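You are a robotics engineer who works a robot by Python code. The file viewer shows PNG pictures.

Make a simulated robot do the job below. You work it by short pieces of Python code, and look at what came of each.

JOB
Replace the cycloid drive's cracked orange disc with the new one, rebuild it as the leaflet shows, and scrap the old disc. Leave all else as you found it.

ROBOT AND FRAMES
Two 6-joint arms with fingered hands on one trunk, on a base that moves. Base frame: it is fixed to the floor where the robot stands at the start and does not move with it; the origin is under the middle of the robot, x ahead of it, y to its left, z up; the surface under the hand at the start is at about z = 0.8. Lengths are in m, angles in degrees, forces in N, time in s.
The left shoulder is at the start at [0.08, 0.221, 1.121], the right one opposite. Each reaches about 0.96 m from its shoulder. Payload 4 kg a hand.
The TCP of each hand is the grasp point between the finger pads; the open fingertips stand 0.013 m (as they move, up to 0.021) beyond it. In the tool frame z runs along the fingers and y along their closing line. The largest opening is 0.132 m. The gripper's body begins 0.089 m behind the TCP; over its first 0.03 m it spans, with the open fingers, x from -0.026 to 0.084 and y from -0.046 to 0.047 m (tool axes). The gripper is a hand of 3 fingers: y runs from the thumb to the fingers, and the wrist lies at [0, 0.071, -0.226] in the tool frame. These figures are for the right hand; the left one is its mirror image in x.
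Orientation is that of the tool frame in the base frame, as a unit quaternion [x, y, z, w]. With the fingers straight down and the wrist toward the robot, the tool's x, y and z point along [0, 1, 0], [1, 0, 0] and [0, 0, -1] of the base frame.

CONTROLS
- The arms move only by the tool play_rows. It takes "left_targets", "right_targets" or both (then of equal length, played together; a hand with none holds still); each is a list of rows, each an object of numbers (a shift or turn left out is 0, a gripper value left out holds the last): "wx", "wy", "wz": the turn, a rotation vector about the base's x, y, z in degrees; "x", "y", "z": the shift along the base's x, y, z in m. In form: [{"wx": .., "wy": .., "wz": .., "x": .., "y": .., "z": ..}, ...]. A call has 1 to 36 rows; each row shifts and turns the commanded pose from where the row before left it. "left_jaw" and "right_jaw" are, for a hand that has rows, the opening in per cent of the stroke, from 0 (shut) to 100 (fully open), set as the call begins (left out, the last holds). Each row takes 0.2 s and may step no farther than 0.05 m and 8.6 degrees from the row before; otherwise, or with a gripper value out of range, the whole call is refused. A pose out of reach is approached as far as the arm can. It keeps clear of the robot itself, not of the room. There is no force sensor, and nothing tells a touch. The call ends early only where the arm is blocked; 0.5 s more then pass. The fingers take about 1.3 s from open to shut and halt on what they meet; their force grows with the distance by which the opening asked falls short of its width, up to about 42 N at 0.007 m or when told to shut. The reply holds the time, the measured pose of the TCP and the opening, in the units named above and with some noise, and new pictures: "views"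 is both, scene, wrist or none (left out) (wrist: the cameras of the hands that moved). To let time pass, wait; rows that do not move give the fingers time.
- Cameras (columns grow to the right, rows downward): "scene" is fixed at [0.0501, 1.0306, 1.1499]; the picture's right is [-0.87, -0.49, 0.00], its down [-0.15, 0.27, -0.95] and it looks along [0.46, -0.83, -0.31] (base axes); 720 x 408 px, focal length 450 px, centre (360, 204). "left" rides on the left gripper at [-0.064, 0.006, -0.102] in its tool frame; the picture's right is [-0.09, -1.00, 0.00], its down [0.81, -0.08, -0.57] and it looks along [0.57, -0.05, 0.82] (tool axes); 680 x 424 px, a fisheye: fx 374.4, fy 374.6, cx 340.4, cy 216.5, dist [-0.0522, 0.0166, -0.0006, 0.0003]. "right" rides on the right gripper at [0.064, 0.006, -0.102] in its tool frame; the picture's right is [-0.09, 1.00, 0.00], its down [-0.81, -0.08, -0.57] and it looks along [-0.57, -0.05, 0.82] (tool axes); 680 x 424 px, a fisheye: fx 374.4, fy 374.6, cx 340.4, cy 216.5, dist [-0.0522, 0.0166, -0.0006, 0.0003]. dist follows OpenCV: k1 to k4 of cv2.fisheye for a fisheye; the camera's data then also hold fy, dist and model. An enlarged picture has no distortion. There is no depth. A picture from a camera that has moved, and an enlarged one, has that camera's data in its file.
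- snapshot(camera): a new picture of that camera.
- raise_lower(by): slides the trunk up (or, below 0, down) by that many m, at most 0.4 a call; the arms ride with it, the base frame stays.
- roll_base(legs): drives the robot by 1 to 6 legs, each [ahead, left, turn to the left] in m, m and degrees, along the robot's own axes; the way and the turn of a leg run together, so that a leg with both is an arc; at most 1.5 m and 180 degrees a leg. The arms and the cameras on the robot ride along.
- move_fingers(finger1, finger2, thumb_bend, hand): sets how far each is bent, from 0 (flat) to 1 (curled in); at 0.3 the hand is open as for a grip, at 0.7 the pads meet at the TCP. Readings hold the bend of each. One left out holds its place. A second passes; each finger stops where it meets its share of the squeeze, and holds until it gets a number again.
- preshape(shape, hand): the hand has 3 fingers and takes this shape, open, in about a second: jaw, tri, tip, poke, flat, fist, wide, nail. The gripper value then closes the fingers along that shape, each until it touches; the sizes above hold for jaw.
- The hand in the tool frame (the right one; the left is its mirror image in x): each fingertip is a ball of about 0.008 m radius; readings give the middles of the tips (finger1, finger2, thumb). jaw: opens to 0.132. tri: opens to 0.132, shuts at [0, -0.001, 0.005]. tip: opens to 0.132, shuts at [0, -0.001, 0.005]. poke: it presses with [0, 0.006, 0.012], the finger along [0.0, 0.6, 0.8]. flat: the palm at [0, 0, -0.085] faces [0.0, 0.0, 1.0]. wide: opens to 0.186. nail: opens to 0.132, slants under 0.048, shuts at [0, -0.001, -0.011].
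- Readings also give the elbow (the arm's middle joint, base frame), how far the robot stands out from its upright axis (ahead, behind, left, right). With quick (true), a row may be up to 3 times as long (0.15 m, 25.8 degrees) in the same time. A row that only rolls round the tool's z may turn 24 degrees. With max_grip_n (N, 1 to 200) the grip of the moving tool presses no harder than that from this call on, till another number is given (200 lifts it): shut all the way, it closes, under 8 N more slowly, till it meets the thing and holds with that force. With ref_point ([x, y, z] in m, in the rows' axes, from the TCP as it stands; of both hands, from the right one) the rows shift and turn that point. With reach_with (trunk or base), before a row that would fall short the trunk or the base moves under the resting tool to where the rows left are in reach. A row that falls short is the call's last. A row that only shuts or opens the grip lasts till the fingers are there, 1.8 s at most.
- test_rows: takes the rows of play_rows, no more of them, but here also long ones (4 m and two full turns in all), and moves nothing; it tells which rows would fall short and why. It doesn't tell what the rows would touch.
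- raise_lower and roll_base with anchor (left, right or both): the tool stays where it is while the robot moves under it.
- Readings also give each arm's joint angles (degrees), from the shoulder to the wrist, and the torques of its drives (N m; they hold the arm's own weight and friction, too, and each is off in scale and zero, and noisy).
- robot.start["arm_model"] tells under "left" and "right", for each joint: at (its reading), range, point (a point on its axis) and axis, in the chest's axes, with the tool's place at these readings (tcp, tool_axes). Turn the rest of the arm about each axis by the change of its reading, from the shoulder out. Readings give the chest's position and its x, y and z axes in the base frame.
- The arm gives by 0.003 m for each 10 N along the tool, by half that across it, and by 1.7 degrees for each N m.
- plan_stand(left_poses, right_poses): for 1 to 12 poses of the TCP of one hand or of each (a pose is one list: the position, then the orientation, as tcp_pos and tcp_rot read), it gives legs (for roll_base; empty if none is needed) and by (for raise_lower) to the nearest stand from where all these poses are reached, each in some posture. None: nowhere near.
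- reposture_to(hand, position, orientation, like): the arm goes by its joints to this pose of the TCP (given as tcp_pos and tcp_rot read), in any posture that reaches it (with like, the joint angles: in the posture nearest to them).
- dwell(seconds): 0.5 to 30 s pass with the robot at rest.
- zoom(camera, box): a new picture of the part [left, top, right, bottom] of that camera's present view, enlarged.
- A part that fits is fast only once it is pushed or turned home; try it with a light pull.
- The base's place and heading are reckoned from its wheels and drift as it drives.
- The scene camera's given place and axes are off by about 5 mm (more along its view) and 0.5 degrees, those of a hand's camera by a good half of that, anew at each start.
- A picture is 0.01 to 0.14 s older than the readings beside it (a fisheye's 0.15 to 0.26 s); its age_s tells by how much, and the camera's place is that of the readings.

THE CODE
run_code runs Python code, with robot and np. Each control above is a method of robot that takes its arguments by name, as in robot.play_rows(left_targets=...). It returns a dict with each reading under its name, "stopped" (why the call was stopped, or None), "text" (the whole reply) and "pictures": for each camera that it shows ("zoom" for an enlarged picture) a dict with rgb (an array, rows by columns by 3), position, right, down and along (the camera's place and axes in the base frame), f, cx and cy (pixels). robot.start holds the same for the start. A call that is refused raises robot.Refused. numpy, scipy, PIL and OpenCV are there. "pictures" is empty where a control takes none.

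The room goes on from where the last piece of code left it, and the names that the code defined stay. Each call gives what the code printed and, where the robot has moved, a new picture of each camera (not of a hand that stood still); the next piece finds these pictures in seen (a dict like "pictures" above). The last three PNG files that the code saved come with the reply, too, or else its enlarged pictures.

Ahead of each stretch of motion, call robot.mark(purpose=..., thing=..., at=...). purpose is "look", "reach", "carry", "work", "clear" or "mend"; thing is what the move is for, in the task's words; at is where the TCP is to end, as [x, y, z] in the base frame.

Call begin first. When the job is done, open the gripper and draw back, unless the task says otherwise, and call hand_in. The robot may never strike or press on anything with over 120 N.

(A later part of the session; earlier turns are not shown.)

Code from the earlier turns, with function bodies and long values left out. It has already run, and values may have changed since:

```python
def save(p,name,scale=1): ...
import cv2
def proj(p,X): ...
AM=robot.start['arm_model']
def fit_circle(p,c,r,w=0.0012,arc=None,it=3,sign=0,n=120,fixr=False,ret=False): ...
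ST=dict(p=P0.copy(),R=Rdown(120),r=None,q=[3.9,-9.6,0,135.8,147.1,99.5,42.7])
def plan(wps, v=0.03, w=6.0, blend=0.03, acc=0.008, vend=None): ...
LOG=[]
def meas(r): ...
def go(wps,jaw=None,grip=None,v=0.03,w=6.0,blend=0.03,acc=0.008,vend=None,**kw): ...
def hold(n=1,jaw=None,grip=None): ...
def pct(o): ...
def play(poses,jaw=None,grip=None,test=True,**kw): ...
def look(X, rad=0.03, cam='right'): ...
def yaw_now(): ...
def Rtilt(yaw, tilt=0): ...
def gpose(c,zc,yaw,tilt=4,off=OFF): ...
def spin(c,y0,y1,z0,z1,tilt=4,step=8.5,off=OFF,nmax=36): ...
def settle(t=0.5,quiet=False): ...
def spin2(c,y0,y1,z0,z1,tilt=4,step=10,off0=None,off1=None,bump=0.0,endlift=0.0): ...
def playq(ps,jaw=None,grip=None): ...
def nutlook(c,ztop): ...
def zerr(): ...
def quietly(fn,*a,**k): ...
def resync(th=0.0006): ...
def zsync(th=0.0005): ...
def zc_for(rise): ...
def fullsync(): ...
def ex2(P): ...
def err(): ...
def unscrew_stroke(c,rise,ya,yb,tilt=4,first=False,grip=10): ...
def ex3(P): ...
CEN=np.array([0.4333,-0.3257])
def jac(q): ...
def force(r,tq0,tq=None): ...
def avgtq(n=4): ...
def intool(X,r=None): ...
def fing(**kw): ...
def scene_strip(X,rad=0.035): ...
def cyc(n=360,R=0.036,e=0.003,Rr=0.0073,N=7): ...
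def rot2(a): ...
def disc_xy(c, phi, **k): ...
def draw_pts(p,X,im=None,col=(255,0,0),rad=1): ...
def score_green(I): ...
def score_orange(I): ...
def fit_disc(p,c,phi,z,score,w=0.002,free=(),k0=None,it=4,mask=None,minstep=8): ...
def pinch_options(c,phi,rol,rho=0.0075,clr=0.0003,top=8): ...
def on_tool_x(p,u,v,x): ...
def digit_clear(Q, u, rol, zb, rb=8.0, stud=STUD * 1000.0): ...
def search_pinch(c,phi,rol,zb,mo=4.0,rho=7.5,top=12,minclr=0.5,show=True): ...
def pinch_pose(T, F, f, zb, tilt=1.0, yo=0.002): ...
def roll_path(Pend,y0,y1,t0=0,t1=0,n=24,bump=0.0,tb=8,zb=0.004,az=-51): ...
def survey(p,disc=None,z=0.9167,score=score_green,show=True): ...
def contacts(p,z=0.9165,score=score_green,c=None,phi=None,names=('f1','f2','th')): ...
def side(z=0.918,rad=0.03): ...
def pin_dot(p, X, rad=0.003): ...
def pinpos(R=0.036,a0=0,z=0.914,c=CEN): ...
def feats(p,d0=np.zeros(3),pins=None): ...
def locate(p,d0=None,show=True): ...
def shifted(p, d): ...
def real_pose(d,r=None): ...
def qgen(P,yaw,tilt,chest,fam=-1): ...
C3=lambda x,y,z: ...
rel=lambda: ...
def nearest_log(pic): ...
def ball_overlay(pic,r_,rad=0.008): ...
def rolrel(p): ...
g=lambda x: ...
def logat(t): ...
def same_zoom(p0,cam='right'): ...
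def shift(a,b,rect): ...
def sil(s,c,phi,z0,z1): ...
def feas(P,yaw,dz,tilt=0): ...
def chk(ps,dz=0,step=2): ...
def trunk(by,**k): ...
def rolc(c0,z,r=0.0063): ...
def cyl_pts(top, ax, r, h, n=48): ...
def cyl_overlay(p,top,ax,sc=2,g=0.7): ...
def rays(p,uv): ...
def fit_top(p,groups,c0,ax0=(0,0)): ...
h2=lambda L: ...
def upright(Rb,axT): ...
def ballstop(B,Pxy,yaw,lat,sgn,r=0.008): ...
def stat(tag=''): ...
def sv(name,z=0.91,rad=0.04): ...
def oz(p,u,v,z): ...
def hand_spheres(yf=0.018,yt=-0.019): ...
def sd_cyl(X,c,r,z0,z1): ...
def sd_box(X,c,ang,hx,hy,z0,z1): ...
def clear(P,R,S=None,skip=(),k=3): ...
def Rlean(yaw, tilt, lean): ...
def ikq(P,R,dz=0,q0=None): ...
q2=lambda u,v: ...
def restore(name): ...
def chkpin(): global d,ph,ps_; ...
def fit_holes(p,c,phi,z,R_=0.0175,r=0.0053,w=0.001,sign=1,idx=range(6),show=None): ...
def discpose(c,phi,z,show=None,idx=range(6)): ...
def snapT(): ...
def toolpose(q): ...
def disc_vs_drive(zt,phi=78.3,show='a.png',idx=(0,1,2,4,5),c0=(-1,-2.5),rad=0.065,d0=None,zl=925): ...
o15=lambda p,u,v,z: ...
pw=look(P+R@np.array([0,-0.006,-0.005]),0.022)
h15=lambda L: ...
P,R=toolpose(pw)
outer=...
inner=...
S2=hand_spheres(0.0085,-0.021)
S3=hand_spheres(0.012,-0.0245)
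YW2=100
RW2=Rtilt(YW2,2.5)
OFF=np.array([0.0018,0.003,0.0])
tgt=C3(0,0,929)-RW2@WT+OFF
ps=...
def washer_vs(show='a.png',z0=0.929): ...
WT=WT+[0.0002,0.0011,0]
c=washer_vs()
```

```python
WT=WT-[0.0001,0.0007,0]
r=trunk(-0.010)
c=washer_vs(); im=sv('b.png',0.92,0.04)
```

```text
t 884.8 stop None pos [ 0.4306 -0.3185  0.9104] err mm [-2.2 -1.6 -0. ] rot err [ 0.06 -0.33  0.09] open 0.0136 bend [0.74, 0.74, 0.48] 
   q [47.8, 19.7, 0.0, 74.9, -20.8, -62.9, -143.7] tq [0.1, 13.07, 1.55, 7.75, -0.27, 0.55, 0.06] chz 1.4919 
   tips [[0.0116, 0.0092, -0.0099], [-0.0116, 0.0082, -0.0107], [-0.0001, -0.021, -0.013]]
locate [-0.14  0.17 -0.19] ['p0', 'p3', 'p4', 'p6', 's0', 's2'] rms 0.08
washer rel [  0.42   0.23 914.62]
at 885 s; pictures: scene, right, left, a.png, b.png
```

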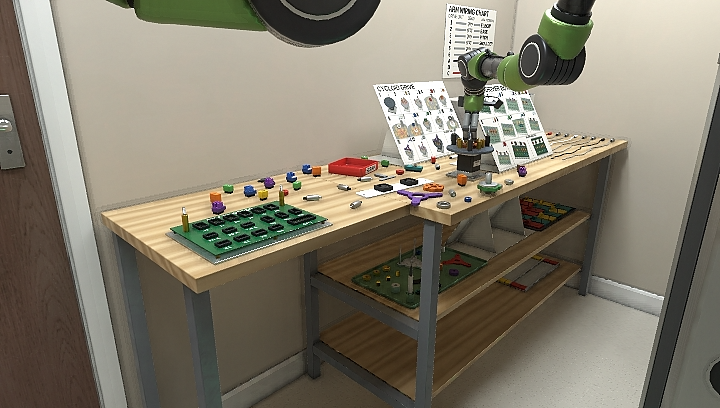

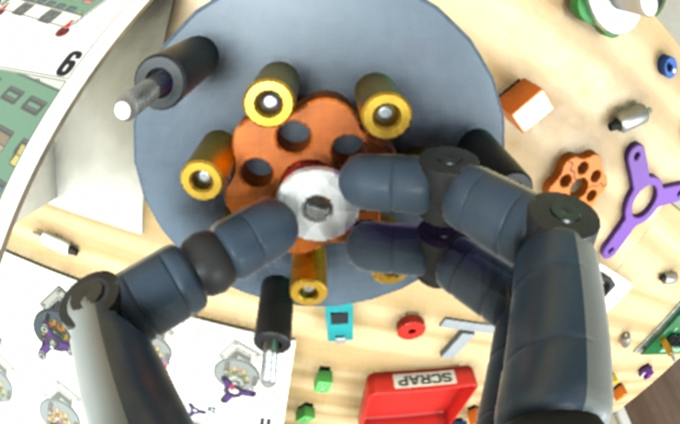

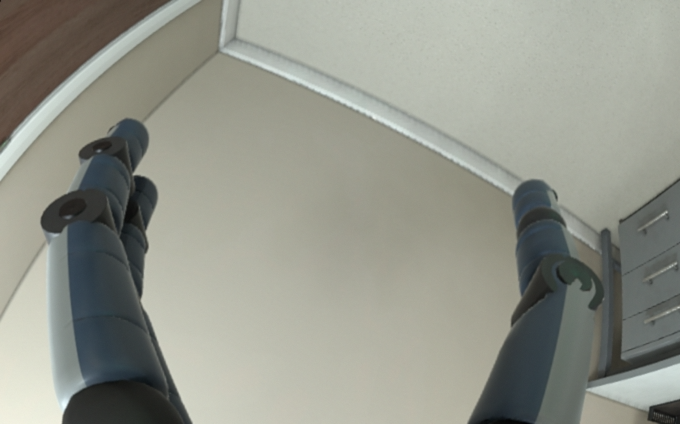

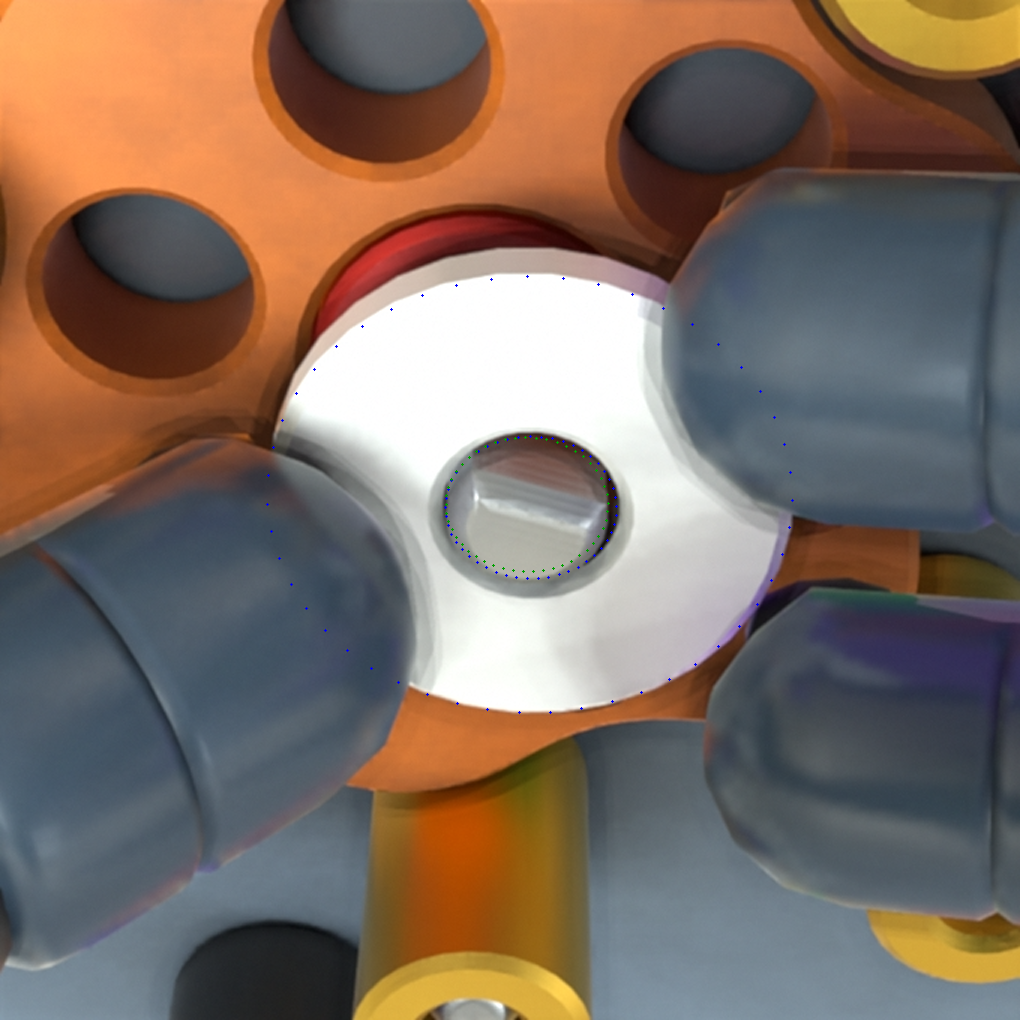

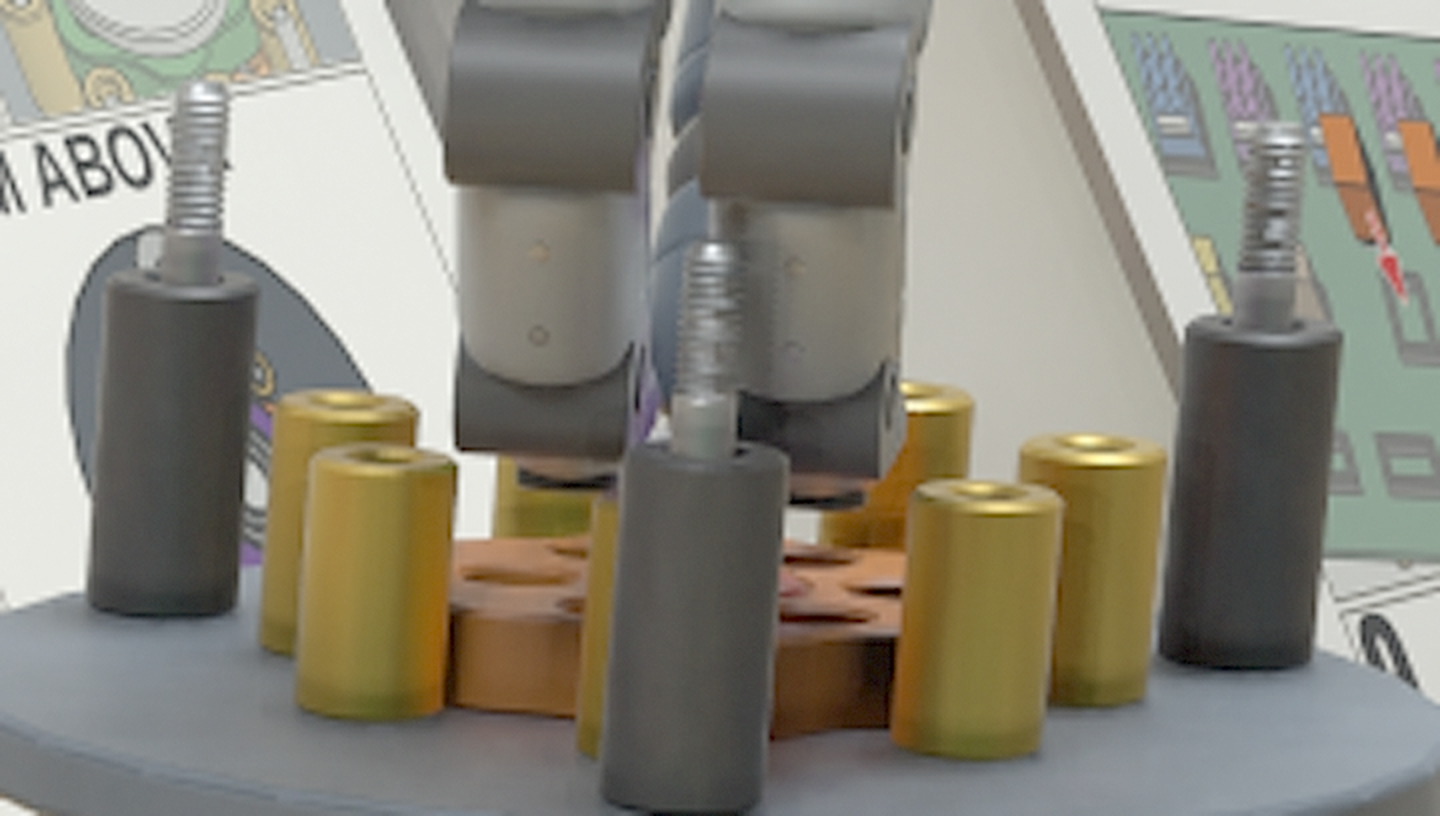

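```python
P,R=meas(ST['r']); sft=np.r_[(-0.005*R[:,1])[:2],0]
print(clear(P+sft,R,hand_spheres(0.0175,-0.0185),skip=('shaft',),k=4))
robot.mark(purpose='clear',thing='white washer',at=list(map(float,P+sft+[0,0,0.05])))
r=play([(ST['p']+sft*0.7,ST['R']),(ST['p']+sft,ST['R']),(ST['p']+sft,ST['R'])],jaw=pct(0.019))
r=settle()
p=look(C3(0,0,908),0.035); save(p,'a.png',1.5); im=sv('b.png',0.91,0.04)
```

```text
[(1.2, 'rol1'), (3.5, 'rol2'), (3.5, 'rol3'), (3.5, 'studA')]
t 886.0 stop None pos [ 0.4326 -0.3232  0.9095] err mm [-1.  -1.3 -0.9] rot err [ 0.06 -0.33  0.09] open 0.0127 bend [0.72, 0.72, 0.49] 
   q [48.1, 20.4, 0.0, 73.8, -20.7, -62.5, -143.8] tq [0.18, 14.62, 1.65, 8.34, -0.41, 0.8, 0.15] chz 1.4919 
   tips [[0.0123, 0.0116, -0.0093], [-0.0118, 0.012, -0.0103], [0.0004, -0.0179, -0.0119]]
t 886.5 stop None pos [ 0.4326 -0.3234  0.9095] err mm [-1.  -1.5 -0.9] rot err [ 0.06 -0.33  0.09] open 0.0134 bend [0.72, 0.72, 0.49] 
   q [48.1, 20.4, 0.0, 73.8, -20.7, -62.5, -143.8] tq [0.38, 14.62, 1.74, 8.6, -0.35, 0.81, 0.05] chz 1.4919 
   tips [[0.0123, 0.0116, -0.0093], [-0.0119, 0.0129, -0.0095], [0.0004, -0.0179, -0.0119]]
at 887 s; pictures: scene, right, a.png, b.png
```

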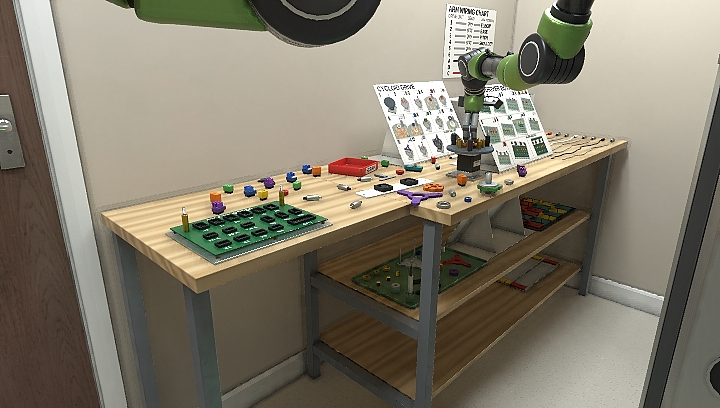

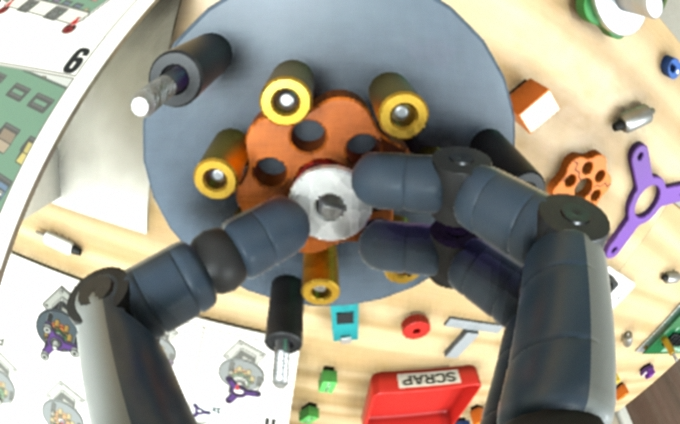

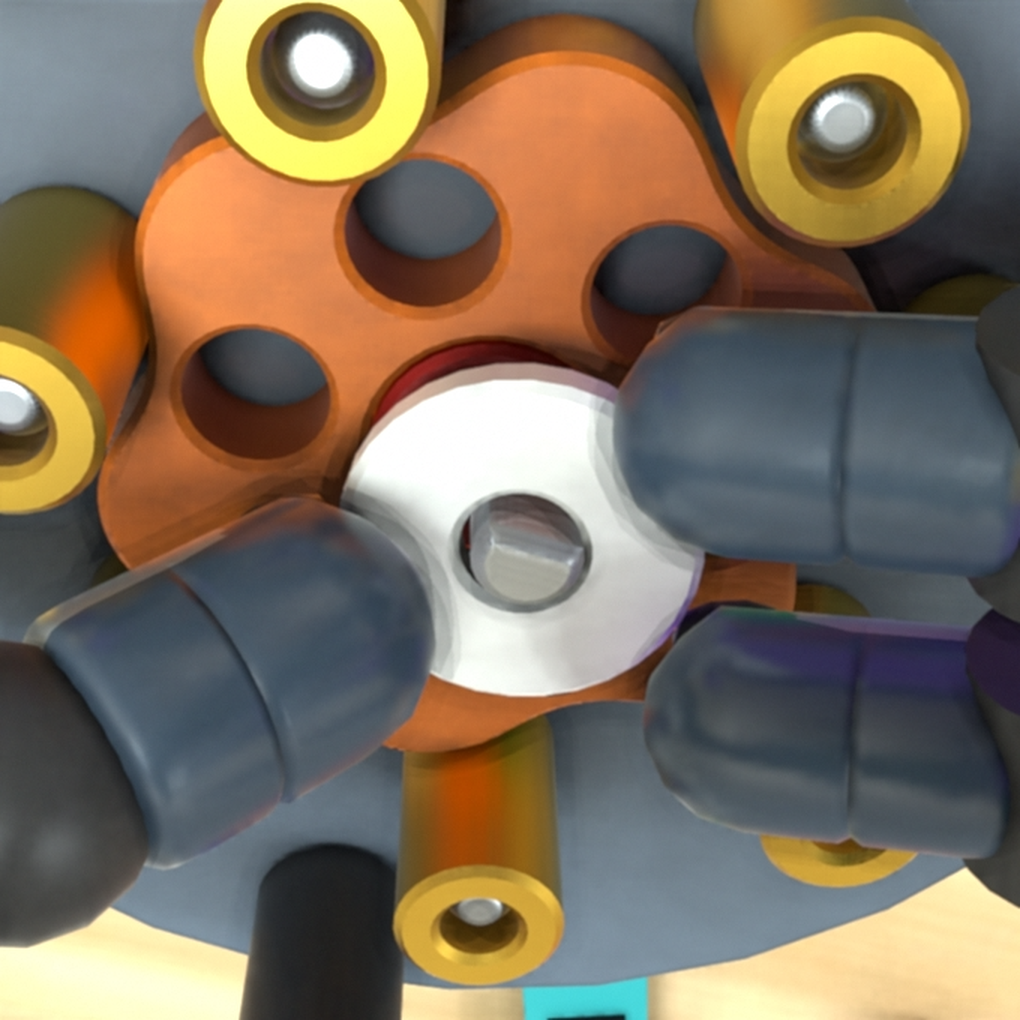

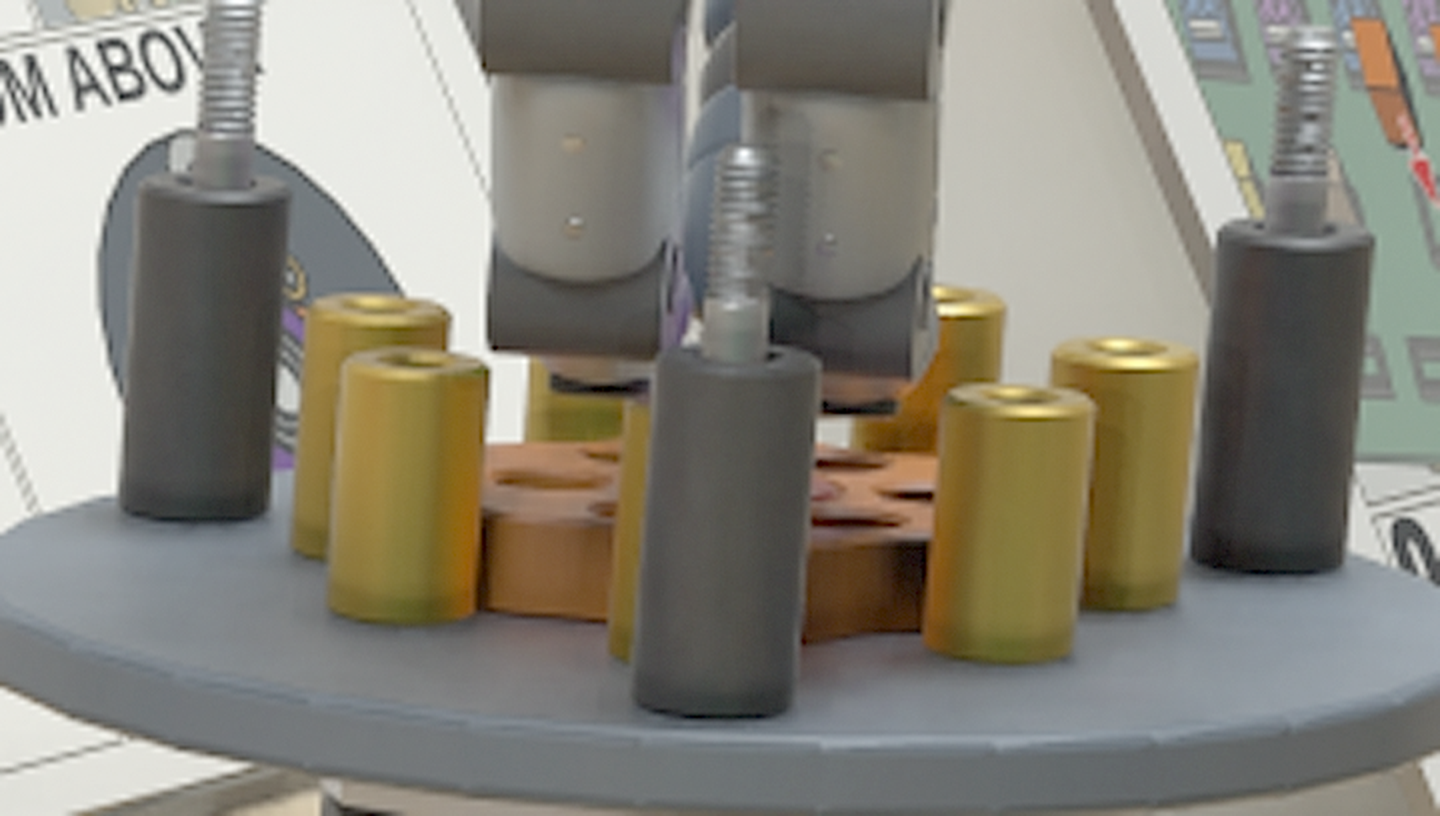

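```python
r=settle(1.0)
print(r['text'][:1500])
```

```text
t 887.6 stop None pos [ 0.4326 -0.323   0.9096] err mm [-1.  -1.1 -0.8] rot err [ 0.06 -0.33  0.09] open 0.0134 bend [0.73, 0.72, 0.49] 
   q [48.0, 20.4, 0.0, 73.8, -20.7, -62.5, -143.8] tq [0.42, 14.99, 1.55, 8.87, -0.48, 0.94, 0.1] chz 1.4919 
   tips [[0.012, 0.0118, -0.0112], [-0.0127, 0.0122, -0.0102], [0.0004, -0.0179, -0.0119]]
clock: 887.6
left_tcp_pos: [0.5352, 1.022, 1.088]
left_tcp_rot: [0.687, 0.683, 0.248, -0.003]
left_opening: 0.132
left_shape: jaw
left_bend: [0.3, 0.3, 0.3]
left_fingertips: [[-0.0122, 0.0736, 0.0047], [0.0121, 0.0739, 0.0048], [-0.0004, -0.0745, 0.0034]]
left_joint angles: [41.0, 36.6, 0.0, 76.4, -30.0, -113.8, -46.0]
left_joint torques: [0.55, 20.12, 0.12, 6.69, -0.15, 0.16, -0.1]
left_elbow: [0.2762, 0.7215, 1.2111]
right_tcp_pos: [0.4326, -0.323, 0.9096]
right_tcp_rot: [-0.088, 0.996, 0.022, 0.001]
right_opening: 0.0134
right_shape: nail
right_bend: [0.73, 0.72, 0.49]
right_fingertips: [[0.012, 0.0118, -0.0112], [-0.0127, 0.0122, -0.0102], [0.0004, -0.0179, -0.0119]]
right_joint angles: [48.0, 20.4, 0.0, 73.8, -20.7, -62.5, -143.8]
right_joint torques: [0.42, 14.99, 1.55, 8.87, -0.48, 0.94, 0.1]
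right_elbow: [0.1884, -0.0061, 1.1501]
trunk travel left (down, up): [-0.744, 0.096]
robot x, y, heading: [-0.0002, 0.3374, -0.5]
stands out: [0.616, 0.29, 0.705, 0.737]
chest position: [0.0035, 0.339, 1.4919]
chest axes: [[1.0, -0.0055, -0.0024], [0.0055, 1.0, -0.0004], [0.0024, 0.0004, 1.0]]
at 888 s; pictures: scene
```

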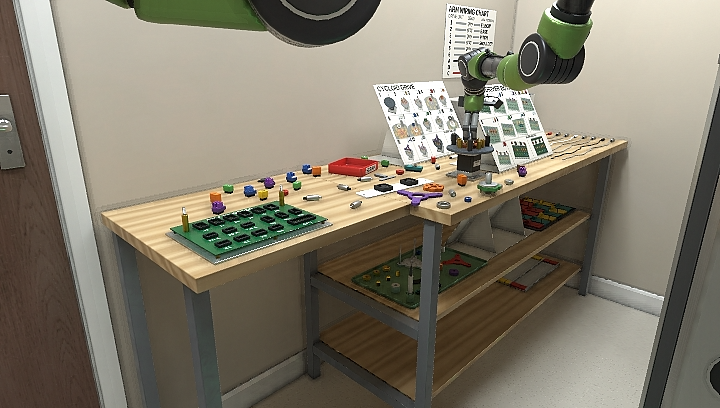

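```python
base=np.mean([l[2]['right_joint torques'] for l in LOG[-8:-3]],0); now=np.mean([l[2]['right_joint torques'] for l in LOG[-3:]],0)
print(base,now); F,res=force(ST['r'],base,now); P,R=meas(ST['r']); print(F,R.T@F,res)
p=look(C3(-6,36,920),0.035); save(p,'a.png',1.5)
im=sv('b.png',0.925,0.025)
```

```text
[-0.12  13.622  1.54   8.042 -0.28   0.58   0.1  ] [ 0.3267 14.7433  1.6467  8.6033 -0.4133  0.85    0.1   ]
[-0.3  1.2 -0.8] [0.0898 1.1979 0.8526] [ 0.14  0.06 -0.01  0.03 -0.   -0.  ]
at 888 s; pictures: a.png, b.png
```

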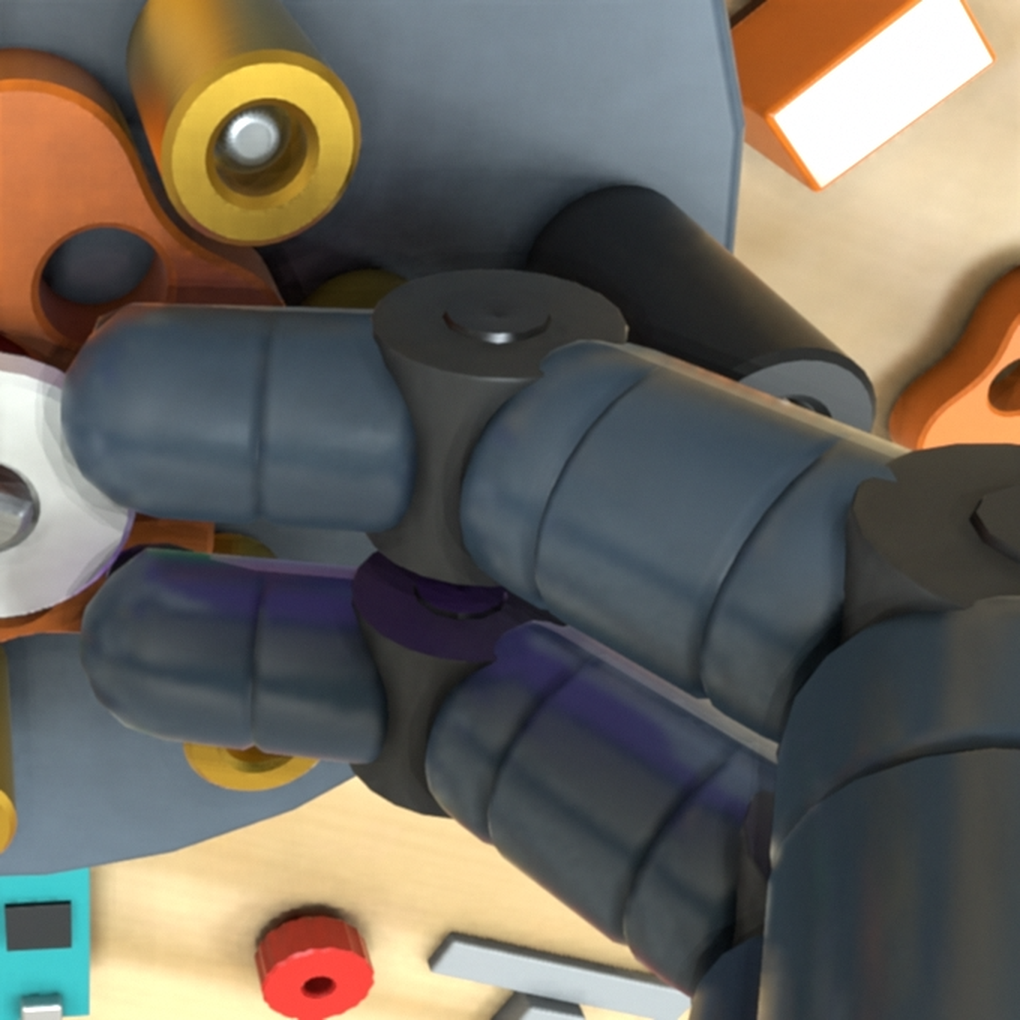

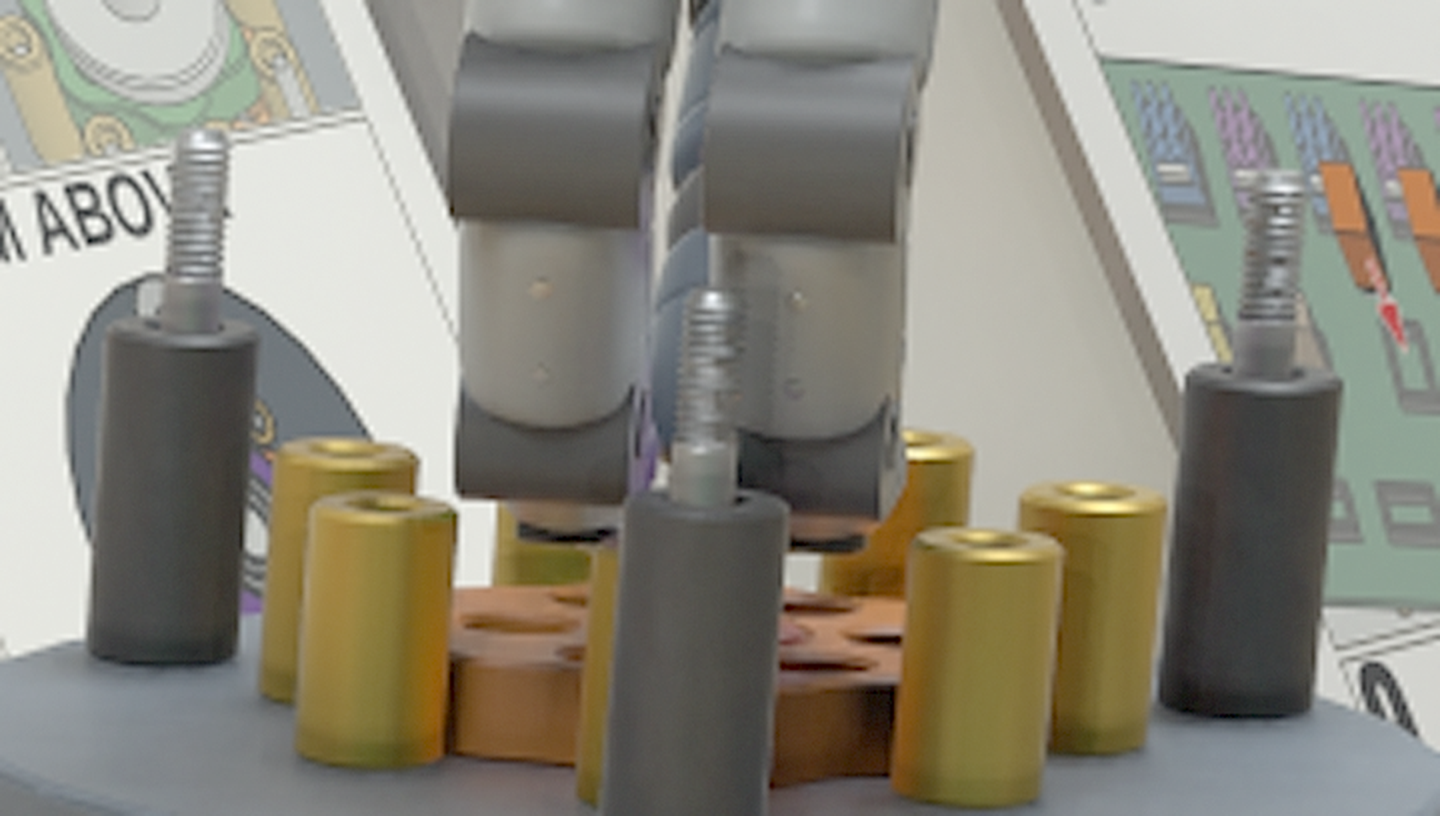

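```python
P,R=meas(ST['r']); print(clear(P,R,hand_spheres(0.020,-0.021),skip=('shaft',),k=4))
r=hold(2,jaw=pct(0.024))
r=settle()
p=look(C3(0,0,908),0.035); save(p,'a.png',1.5); im=sv('b.png',0.91,0.04)
```

```text
[(0.6, 'studA'), (1.8, 'rol1'), (1.9, 'rol3'), (2.3, 'rol2')]
t 889.9 stop None pos [ 0.4324 -0.3245  0.9096] err mm [-1.2 -2.6 -0.8] rot err [ 0.06 -0.33  0.09] open 0.0232 bend [0.69, 0.68, 0.48] 
   q [48.1, 20.5, 0.0, 73.5, -20.7, -62.4, -143.8] tq [-0.21, 13.85, 1.64, 8.16, -0.13, 0.44, 0.12] chz 1.4919 
   tips [[0.0116, 0.0196, -0.0105], [-0.0127, 0.0202, -0.0112], [0.0, -0.0212, -0.0129]]
t 890.4 stop None pos [ 0.4325 -0.3245  0.9096] err mm [-1.1 -2.6 -0.8] rot err [ 0.16 -0.21  0.09] open 0.023 bend [0.68, 0.68, 0.48] 
   q [48.1, 20.5, 0.0, 73.5, -20.7, -62.4, -143.9] tq [-0.28, 13.79, 1.28, 8.09, -0.04, 0.52, 0.1] chz 1.4919 
   tips [[0.0116, 0.0196, -0.0105], [-0.0127, 0.0202, -0.0112], [0.0, -0.0212, -0.0129]]
at 890 s; pictures: scene, right, a.png, b.png
```

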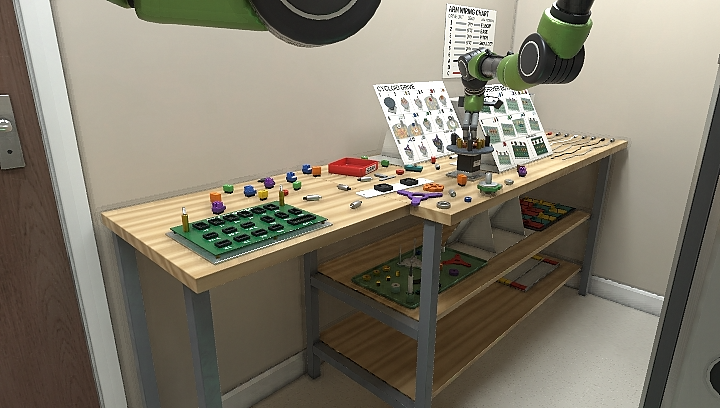

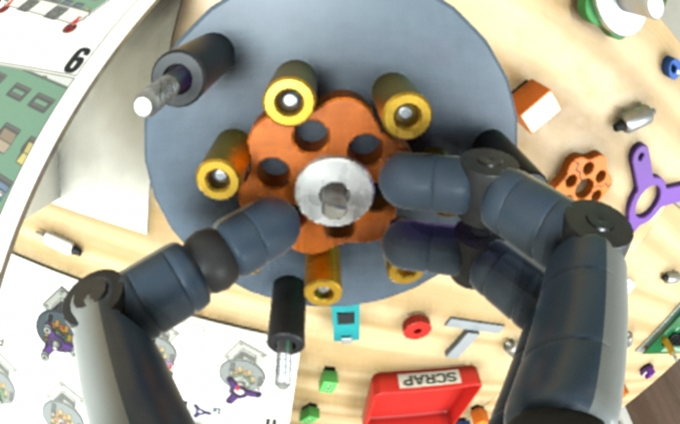

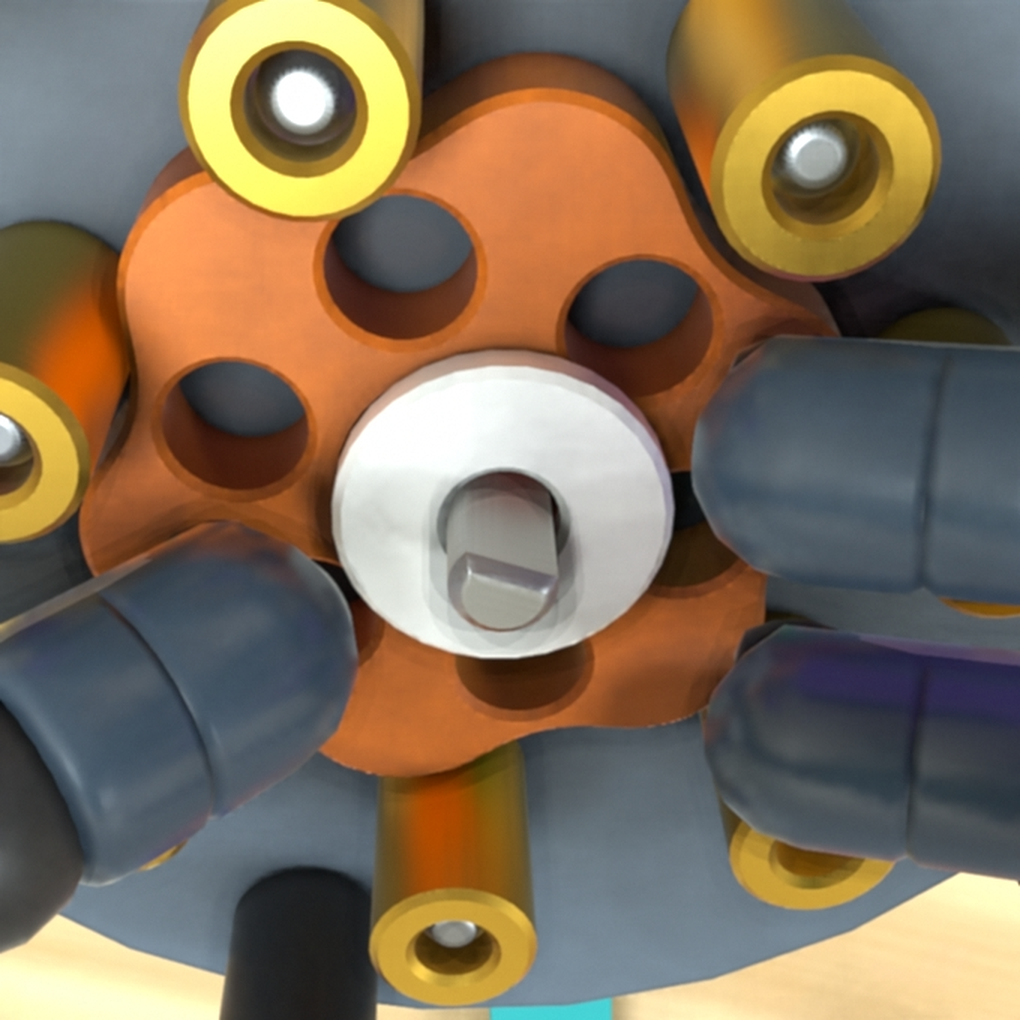

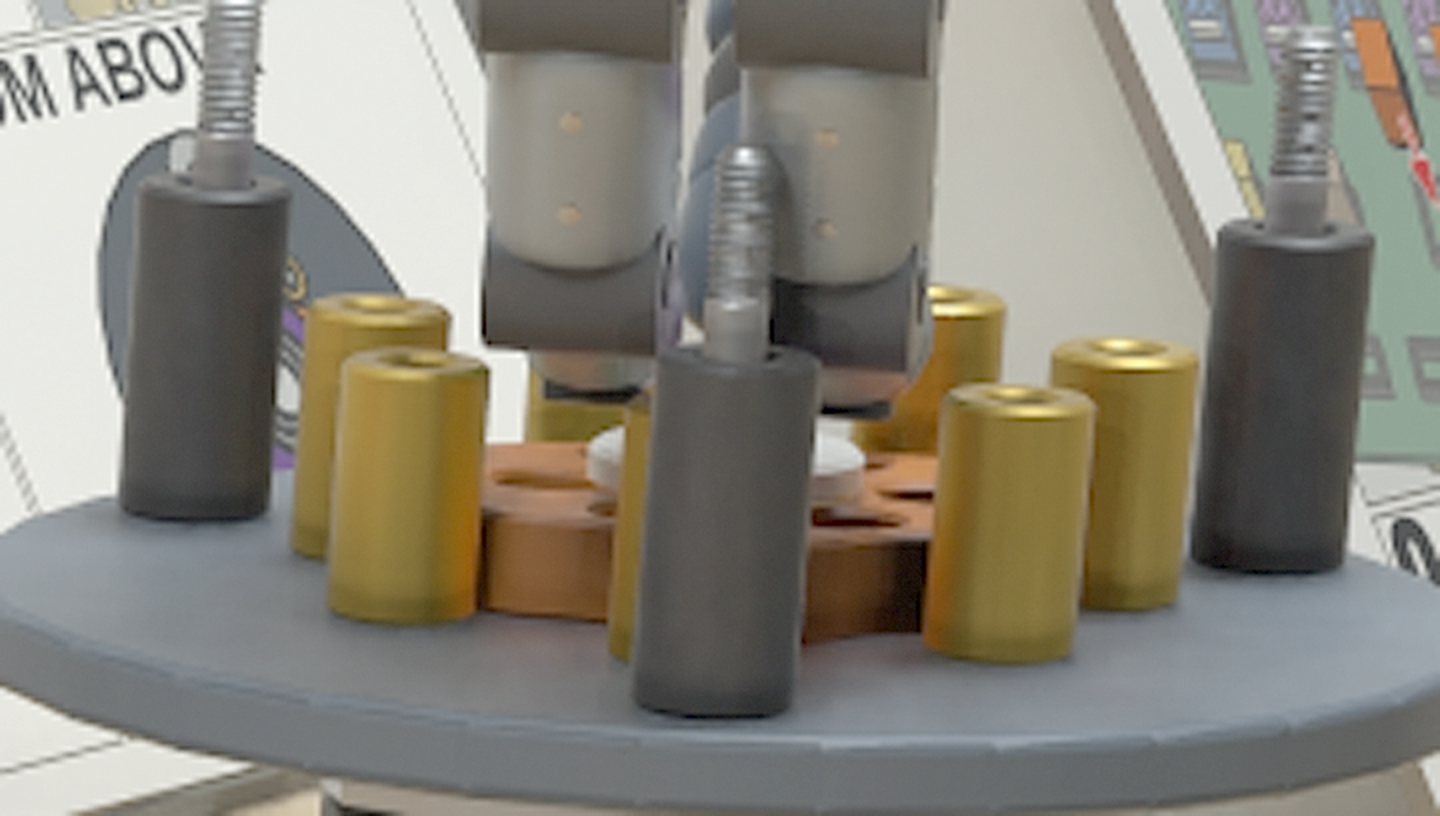

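```python
B0=np.array([0.3556,-0.0652,0.8118])
pb=look(B0,0.03); save(pb,'a.png',1.5)
for yaw in [85,100,110]:
    for dz in [0,0.02,0.04]:
        qq,e=ikq(np.r_[B0[:2],0.805],Rtilt(yaw,2.5),dz); print(yaw,dz,np.round(qq),round(e*1e3,1))
print(AM['right']['range'])
# how the blue cam was held when it was taken out
for i,l in enumerate(LOG):
    r_=l[2]; P_=np.array(r_['right_tcp_pos'])
    if np.linalg.norm(P_[:2]-B0[:2])<0.012 and P_[2]<0.83: print(i,r_['clock'],P_,r_['right_opening'],r_['right_fingertips'],np.degrees(np.arccos(-l[1][2,2])).round(1))
```

```text
85 0 [  24.  -10.    0.   92.  -37.  -73. -100.] 0.0
85 0.02 [ 24.  -9.   0.  88. -38. -70. -98.] 0.0
85 0.04 [ 24.  -8.   0.  84. -39. -67. -96.] 0.0
100 0 [  25.  -12.    0.   94.  -34.  -63. -114.] 0.0
100 0.02 [  25.  -11.    0.   90.  -35.  -60. -112.] 0.0
100 0.04 [  25.  -10.    0.   86.  -36.  -57. -110.] 0.0
110 0 [  26.  -14.    0.   95.  -30.  -57. -125.] 0.0
110 0.02 [  26.  -13.    0.   91.  -31.  -54. -123.] 0.0
110 0.04 [  26.  -12.    0.   87.  -33.  -51. -121.] 0.0
[[-107.0, 107.0], [-66.0, 124.0], [0.0, 0.0], [2.0, 147.0], [-164.0, 164.0], [-115.0, 115.0], [-172.0, 172.0]]
300 691.3 [ 0.3534 -0.0653  0.8061] 0.0038 [[0.0122, 0.0087, -0.0103], [-0.0121, 0.0117, -0.0091], [-0.0009, -0.01, -0.0112]] 0.0
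301 692.4 [ 0.3531 -0.0644  0.8046] 0.0038 [[0.0122, 0.0087, -0.0103], [-0.0121, 0.0117, -0.0091], [-0.0009, -0.01, -0.0112]] 0.0
at 890 s; pictures: a.png
```

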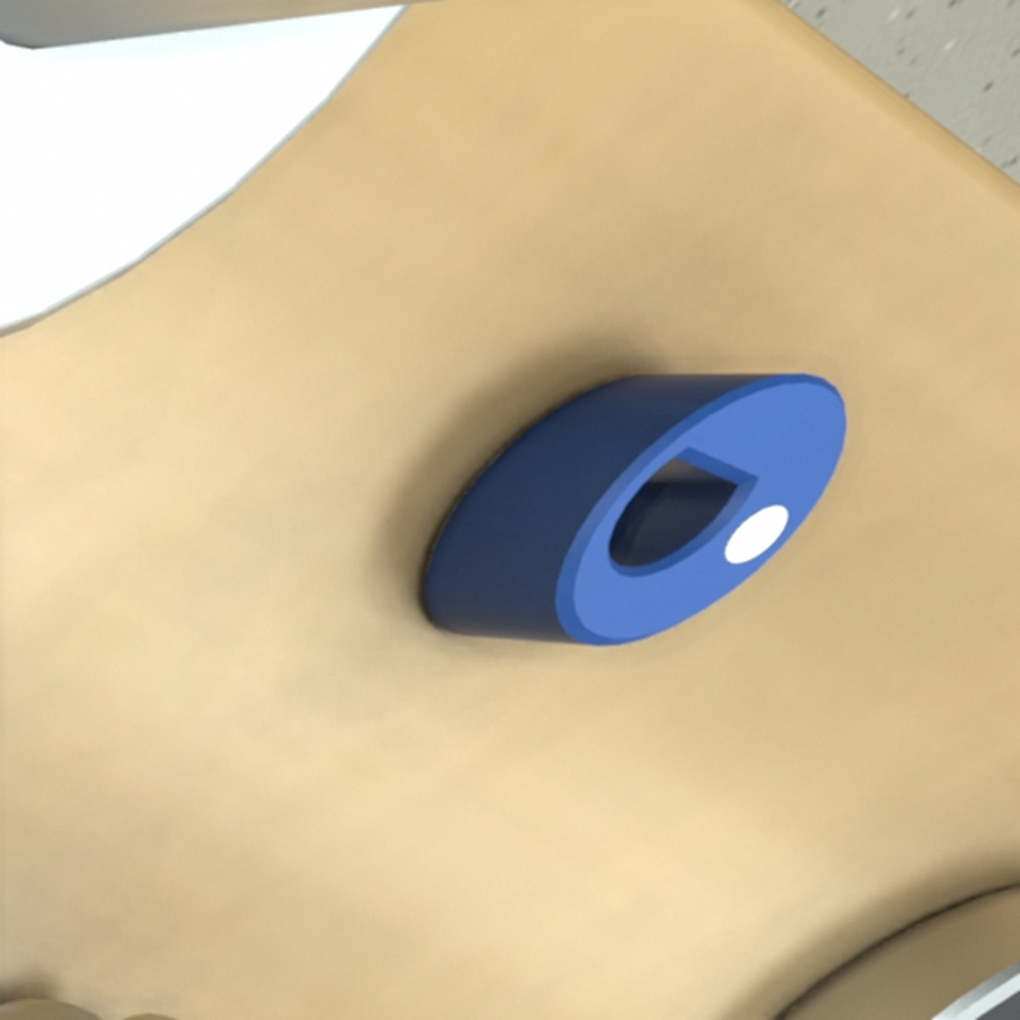

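```python
c,rr,inl=fit_circle(pb,B0,0.0084,w=0.002); print(c,rr,inl)
dot=o15(pb,756,534,0.8118); a=o15(pb,688,447,0.8118); b=o15(pb,757,478,0.8118)
print('dot dir',np.degrees(np.arctan2(*(dot-c)[1::-1])),np.linalg.norm(dot-c),'flat',np.degrees(np.arctan2(*(b-a)[1::-1])))
YB=100; RB=Rtilt(YB,1)
tgt=np.r_[(B0-RB@np.array([0,0.003,0]))[:2]+[0.0012,0.002],0.826]
robot.mark(purpose='clear',thing='white washer',at=list(map(float,C3(0,0,950))))
r=trunk(0.04)
robot.mark(purpose='reach',thing='blue cam',at=[float(tgt[0]),float(tgt[1]),0.805])
ps=plan([(ST['p']+[0,0.0,0.025],None),(np.array([0.385,-0.16,0.965]),RB),(tgt+[0,0,0.06],RB),(tgt,RB)],v=0.032,w=6,blend=0.04,acc=0.008,vend=0.006)
print(len(ps),chk(ps),sorted(clear(P,R,hand_spheres(0.02,-0.021),k=1)[0] for P,R in ps)[:4])
r=play(ps,jaw=pct(0.020))
r=settle()
pb=look(B0,0.025); save(pb,'a.png',1.5)
```

```text
[ 0.3565 -0.0672  0.8118] 0.008347713912158557 0.7833333333333333
dot dir 80.45252820433832 0.005420436490512328 flat 79.87701661117936
t 891.7 stop None pos [ 0.4309 -0.3231  0.9486] err mm [-2.7 -1.2 -1.8] rot err [ 0.17 -0.32 -0.02] open 0.0231 bend [0.68, 0.68, 0.48] 
   q [48.1, 20.4, 0.0, 73.6, -20.7, -62.3, -143.8] tq [0.09, 12.95, 1.7, 8.53, -0.15, 0.48, 0.06] chz 1.5306 
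   tips [[0.0115, 0.02, -0.0099], [-0.0127, 0.0202, -0.0112], [0.0, -0.0212, -0.0129]]
17 [(74, -63, 0.0), (80, -67, 0.0), (91, -70, 0.0), (100, -72, 0.0), (105, -72, 0.0), (104, -70, 0.0), (100, -66, 0.0), (93, -62, 0.0), (90, -60, 0.0), (90, -60, 0.0)] [(25.5, 'bench'), (27.7, 'studA'), (28.5, 'studA'), (29.4, 'bench')]
t 896.0 stop None pos [ 0.3545 -0.0665  0.8273] err mm [-2.8 -0.3  1.3] rot err [ 0.03  0.03 -0.13] open 0.0205 bend [0.7, 0.7, 0.48] 
   q [24.2, -11.9, 0.0, 90.9, -36.6, -60.1, -111.0] tq [0.03, 3.36, 1.4, 7.22, -0.34, 0.44, 0.06] chz 1.5317 
   tips [[0.0124, 0.0178, -0.0107], [-0.0128, 0.0188, -0.011], [0.0005, -0.0186, -0.0123]]
t 896.5 stop None pos [ 0.3545 -0.068   0.8274] err mm [-2.8 -1.8  1.4] rot err [ 0.03  0.03 -0.13] open 0.0205 bend [0.7, 0.7, 0.48] 
   q [24.5, -11.9, 0.0, 90.8, -36.5, -59.9, -111.2] tq [-0.13, 2.28, 1.71, 7.63, -0.36, 0.42, 0.03] chz 1.5317 
   tips [[0.0124, 0.0178, -0.0107], [-0.0128, 0.0188, -0.011], [0.0005, -0.0186, -0.0123]]
at 897 s; pictures: scene, right, left, a.png
```

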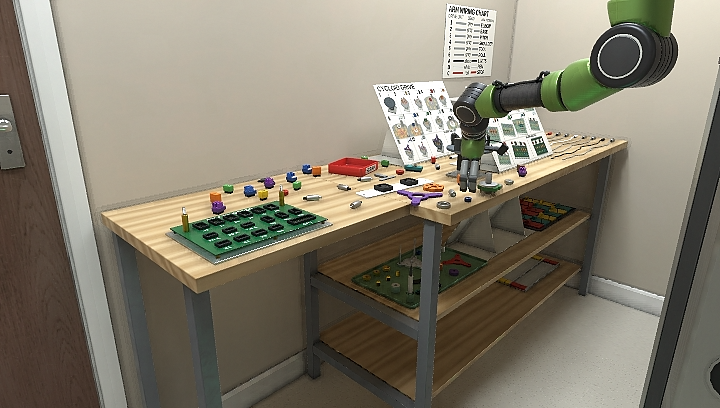

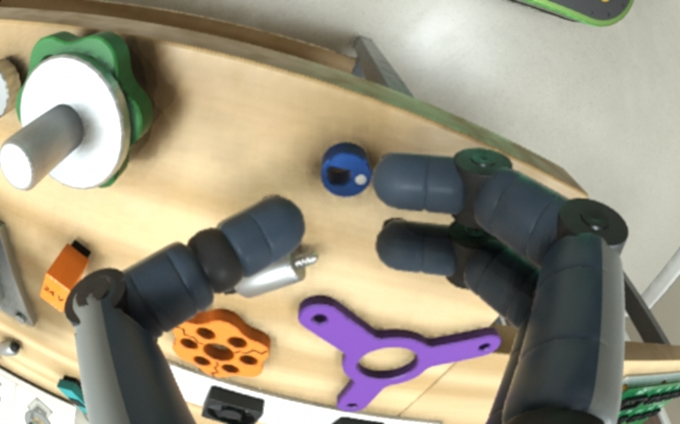

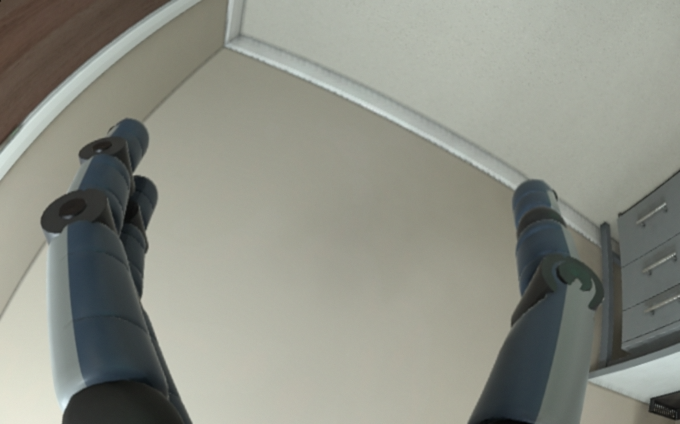

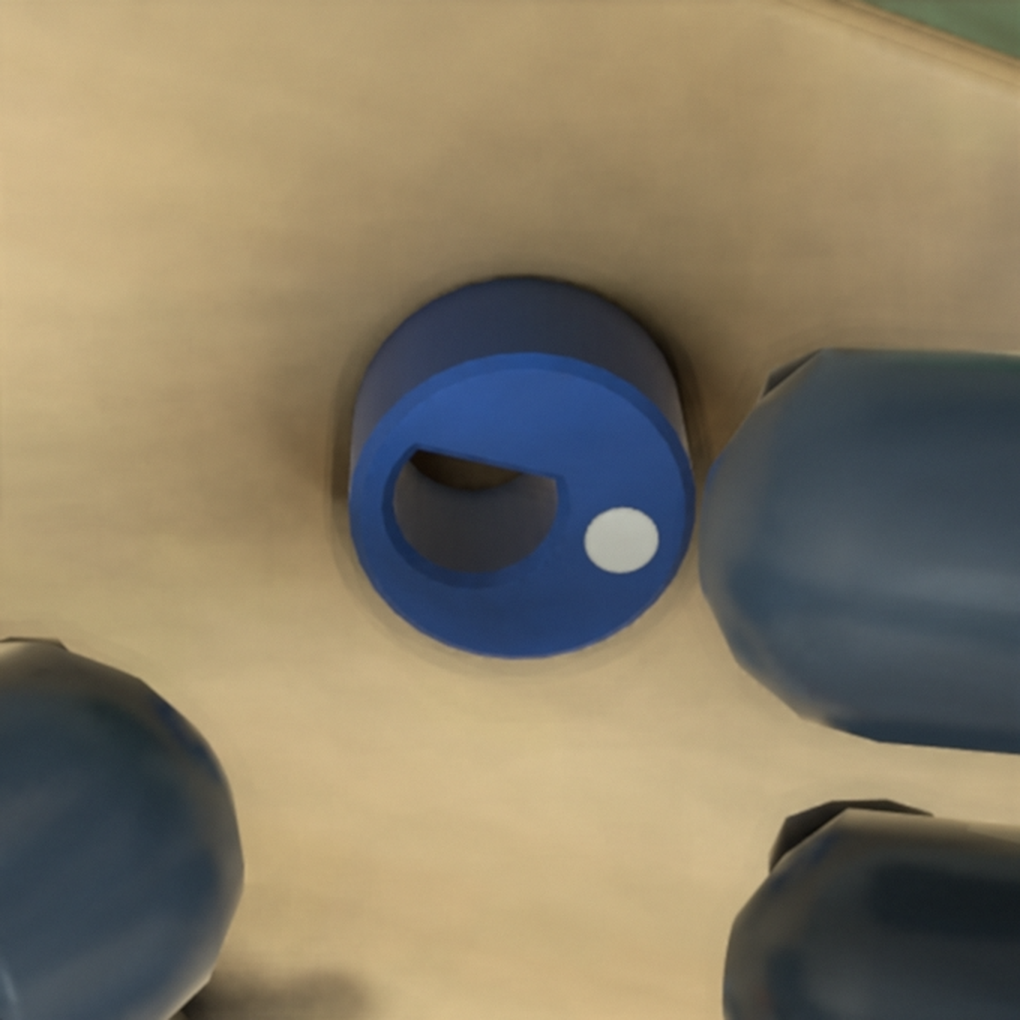

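```python
P,R=toolpose(pb)
outer=h15([(349,500),(365,432),(430,376),(520,352),(600,368),(665,420),(694,500),(680,570),(610,637),(520,659),(430,635),(370,578)])
c,ax,f=fit_top(pb,[(0.009,0,outer)],B0); print(c,ax,np.abs(f).max())
c,rr,inl=fit_circle(pb,np.r_[c[:2],0.8112],0.009,w=0.001); print(c,rr,inl,R.T@(c-P)*1e3,(c-P)*1e3)
dot=o15(pb,621,540,0.8118); a=o15(pb,418,450,0.8112); b=o15(pb,556,479,0.8112)
print('dot dir',np.degrees(np.arctan2(*(dot-o15(pb,521,505,0.8118))[1::-1])),'flat',np.degrees(np.arctan2(*(b-a)[1::-1])))
```

```text
[ 0.3559 -0.0643  0.8097] [ 0.002   0.0499 -0.9988] 0.16426760753170122
[ 0.355  -0.0644  0.8112] 0.008907545879615206 0.9583333333333334 [-0.2288  2.6793 14.8899] [ -0.2504   2.9421 -14.8408]
dot dir 72.73611860321009 flat 80.99897901042056
at 897 s; pictures: none, as the robot has not moved
```

```python
r=trunk(-0.021)
r=hold(1,jaw=0,grip=5)
pb=look(B0,0.022); save(pb,'a.png',1.5)
s=look(B0,0.03,'scene'); save((255*(s['rgb']/255.)**0.7).astype(np.uint8),'b.png',2)
```

```text
t 897.4 stop None pos [ 0.3559 -0.0696  0.8065] err mm [-1.4 -3.4  1.5] rot err [ 0.03  0.03 -0.02] open 0.0205 bend [0.7, 0.7, 0.48] 
   q [24.5, -11.9, 0.0, 91.0, -36.5, -60.0, -111.3] tq [0.53, 2.11, 1.59, 7.63, -0.35, 0.49, 0.07] chz 1.5089 
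   tips [[0.0124, 0.0178, -0.0107], [-0.0128, 0.0188, -0.011], [0.0005, -0.0186, -0.0123]]
t 898.4 stop None pos [ 0.3554 -0.0692  0.8064] err mm [-1.9 -3.   1.4] rot err [ 0.15  0.04 -0.13] open 0.0067 bend [0.74, 0.73, 0.55] 
   q [24.4, -11.8, 0.0, 90.9, -36.5, -60.0, -111.2] tq [-0.02, 2.9, 1.62, 6.75, -0.32, 0.34, 0.07] chz 1.5097 
   tips [[0.0119, 0.0096, -0.0112], [-0.012, 0.0098, -0.0113], [0.0005, -0.0134, -0.0137]]
at 898 s; pictures: scene, right, left, a.png, b.png
```

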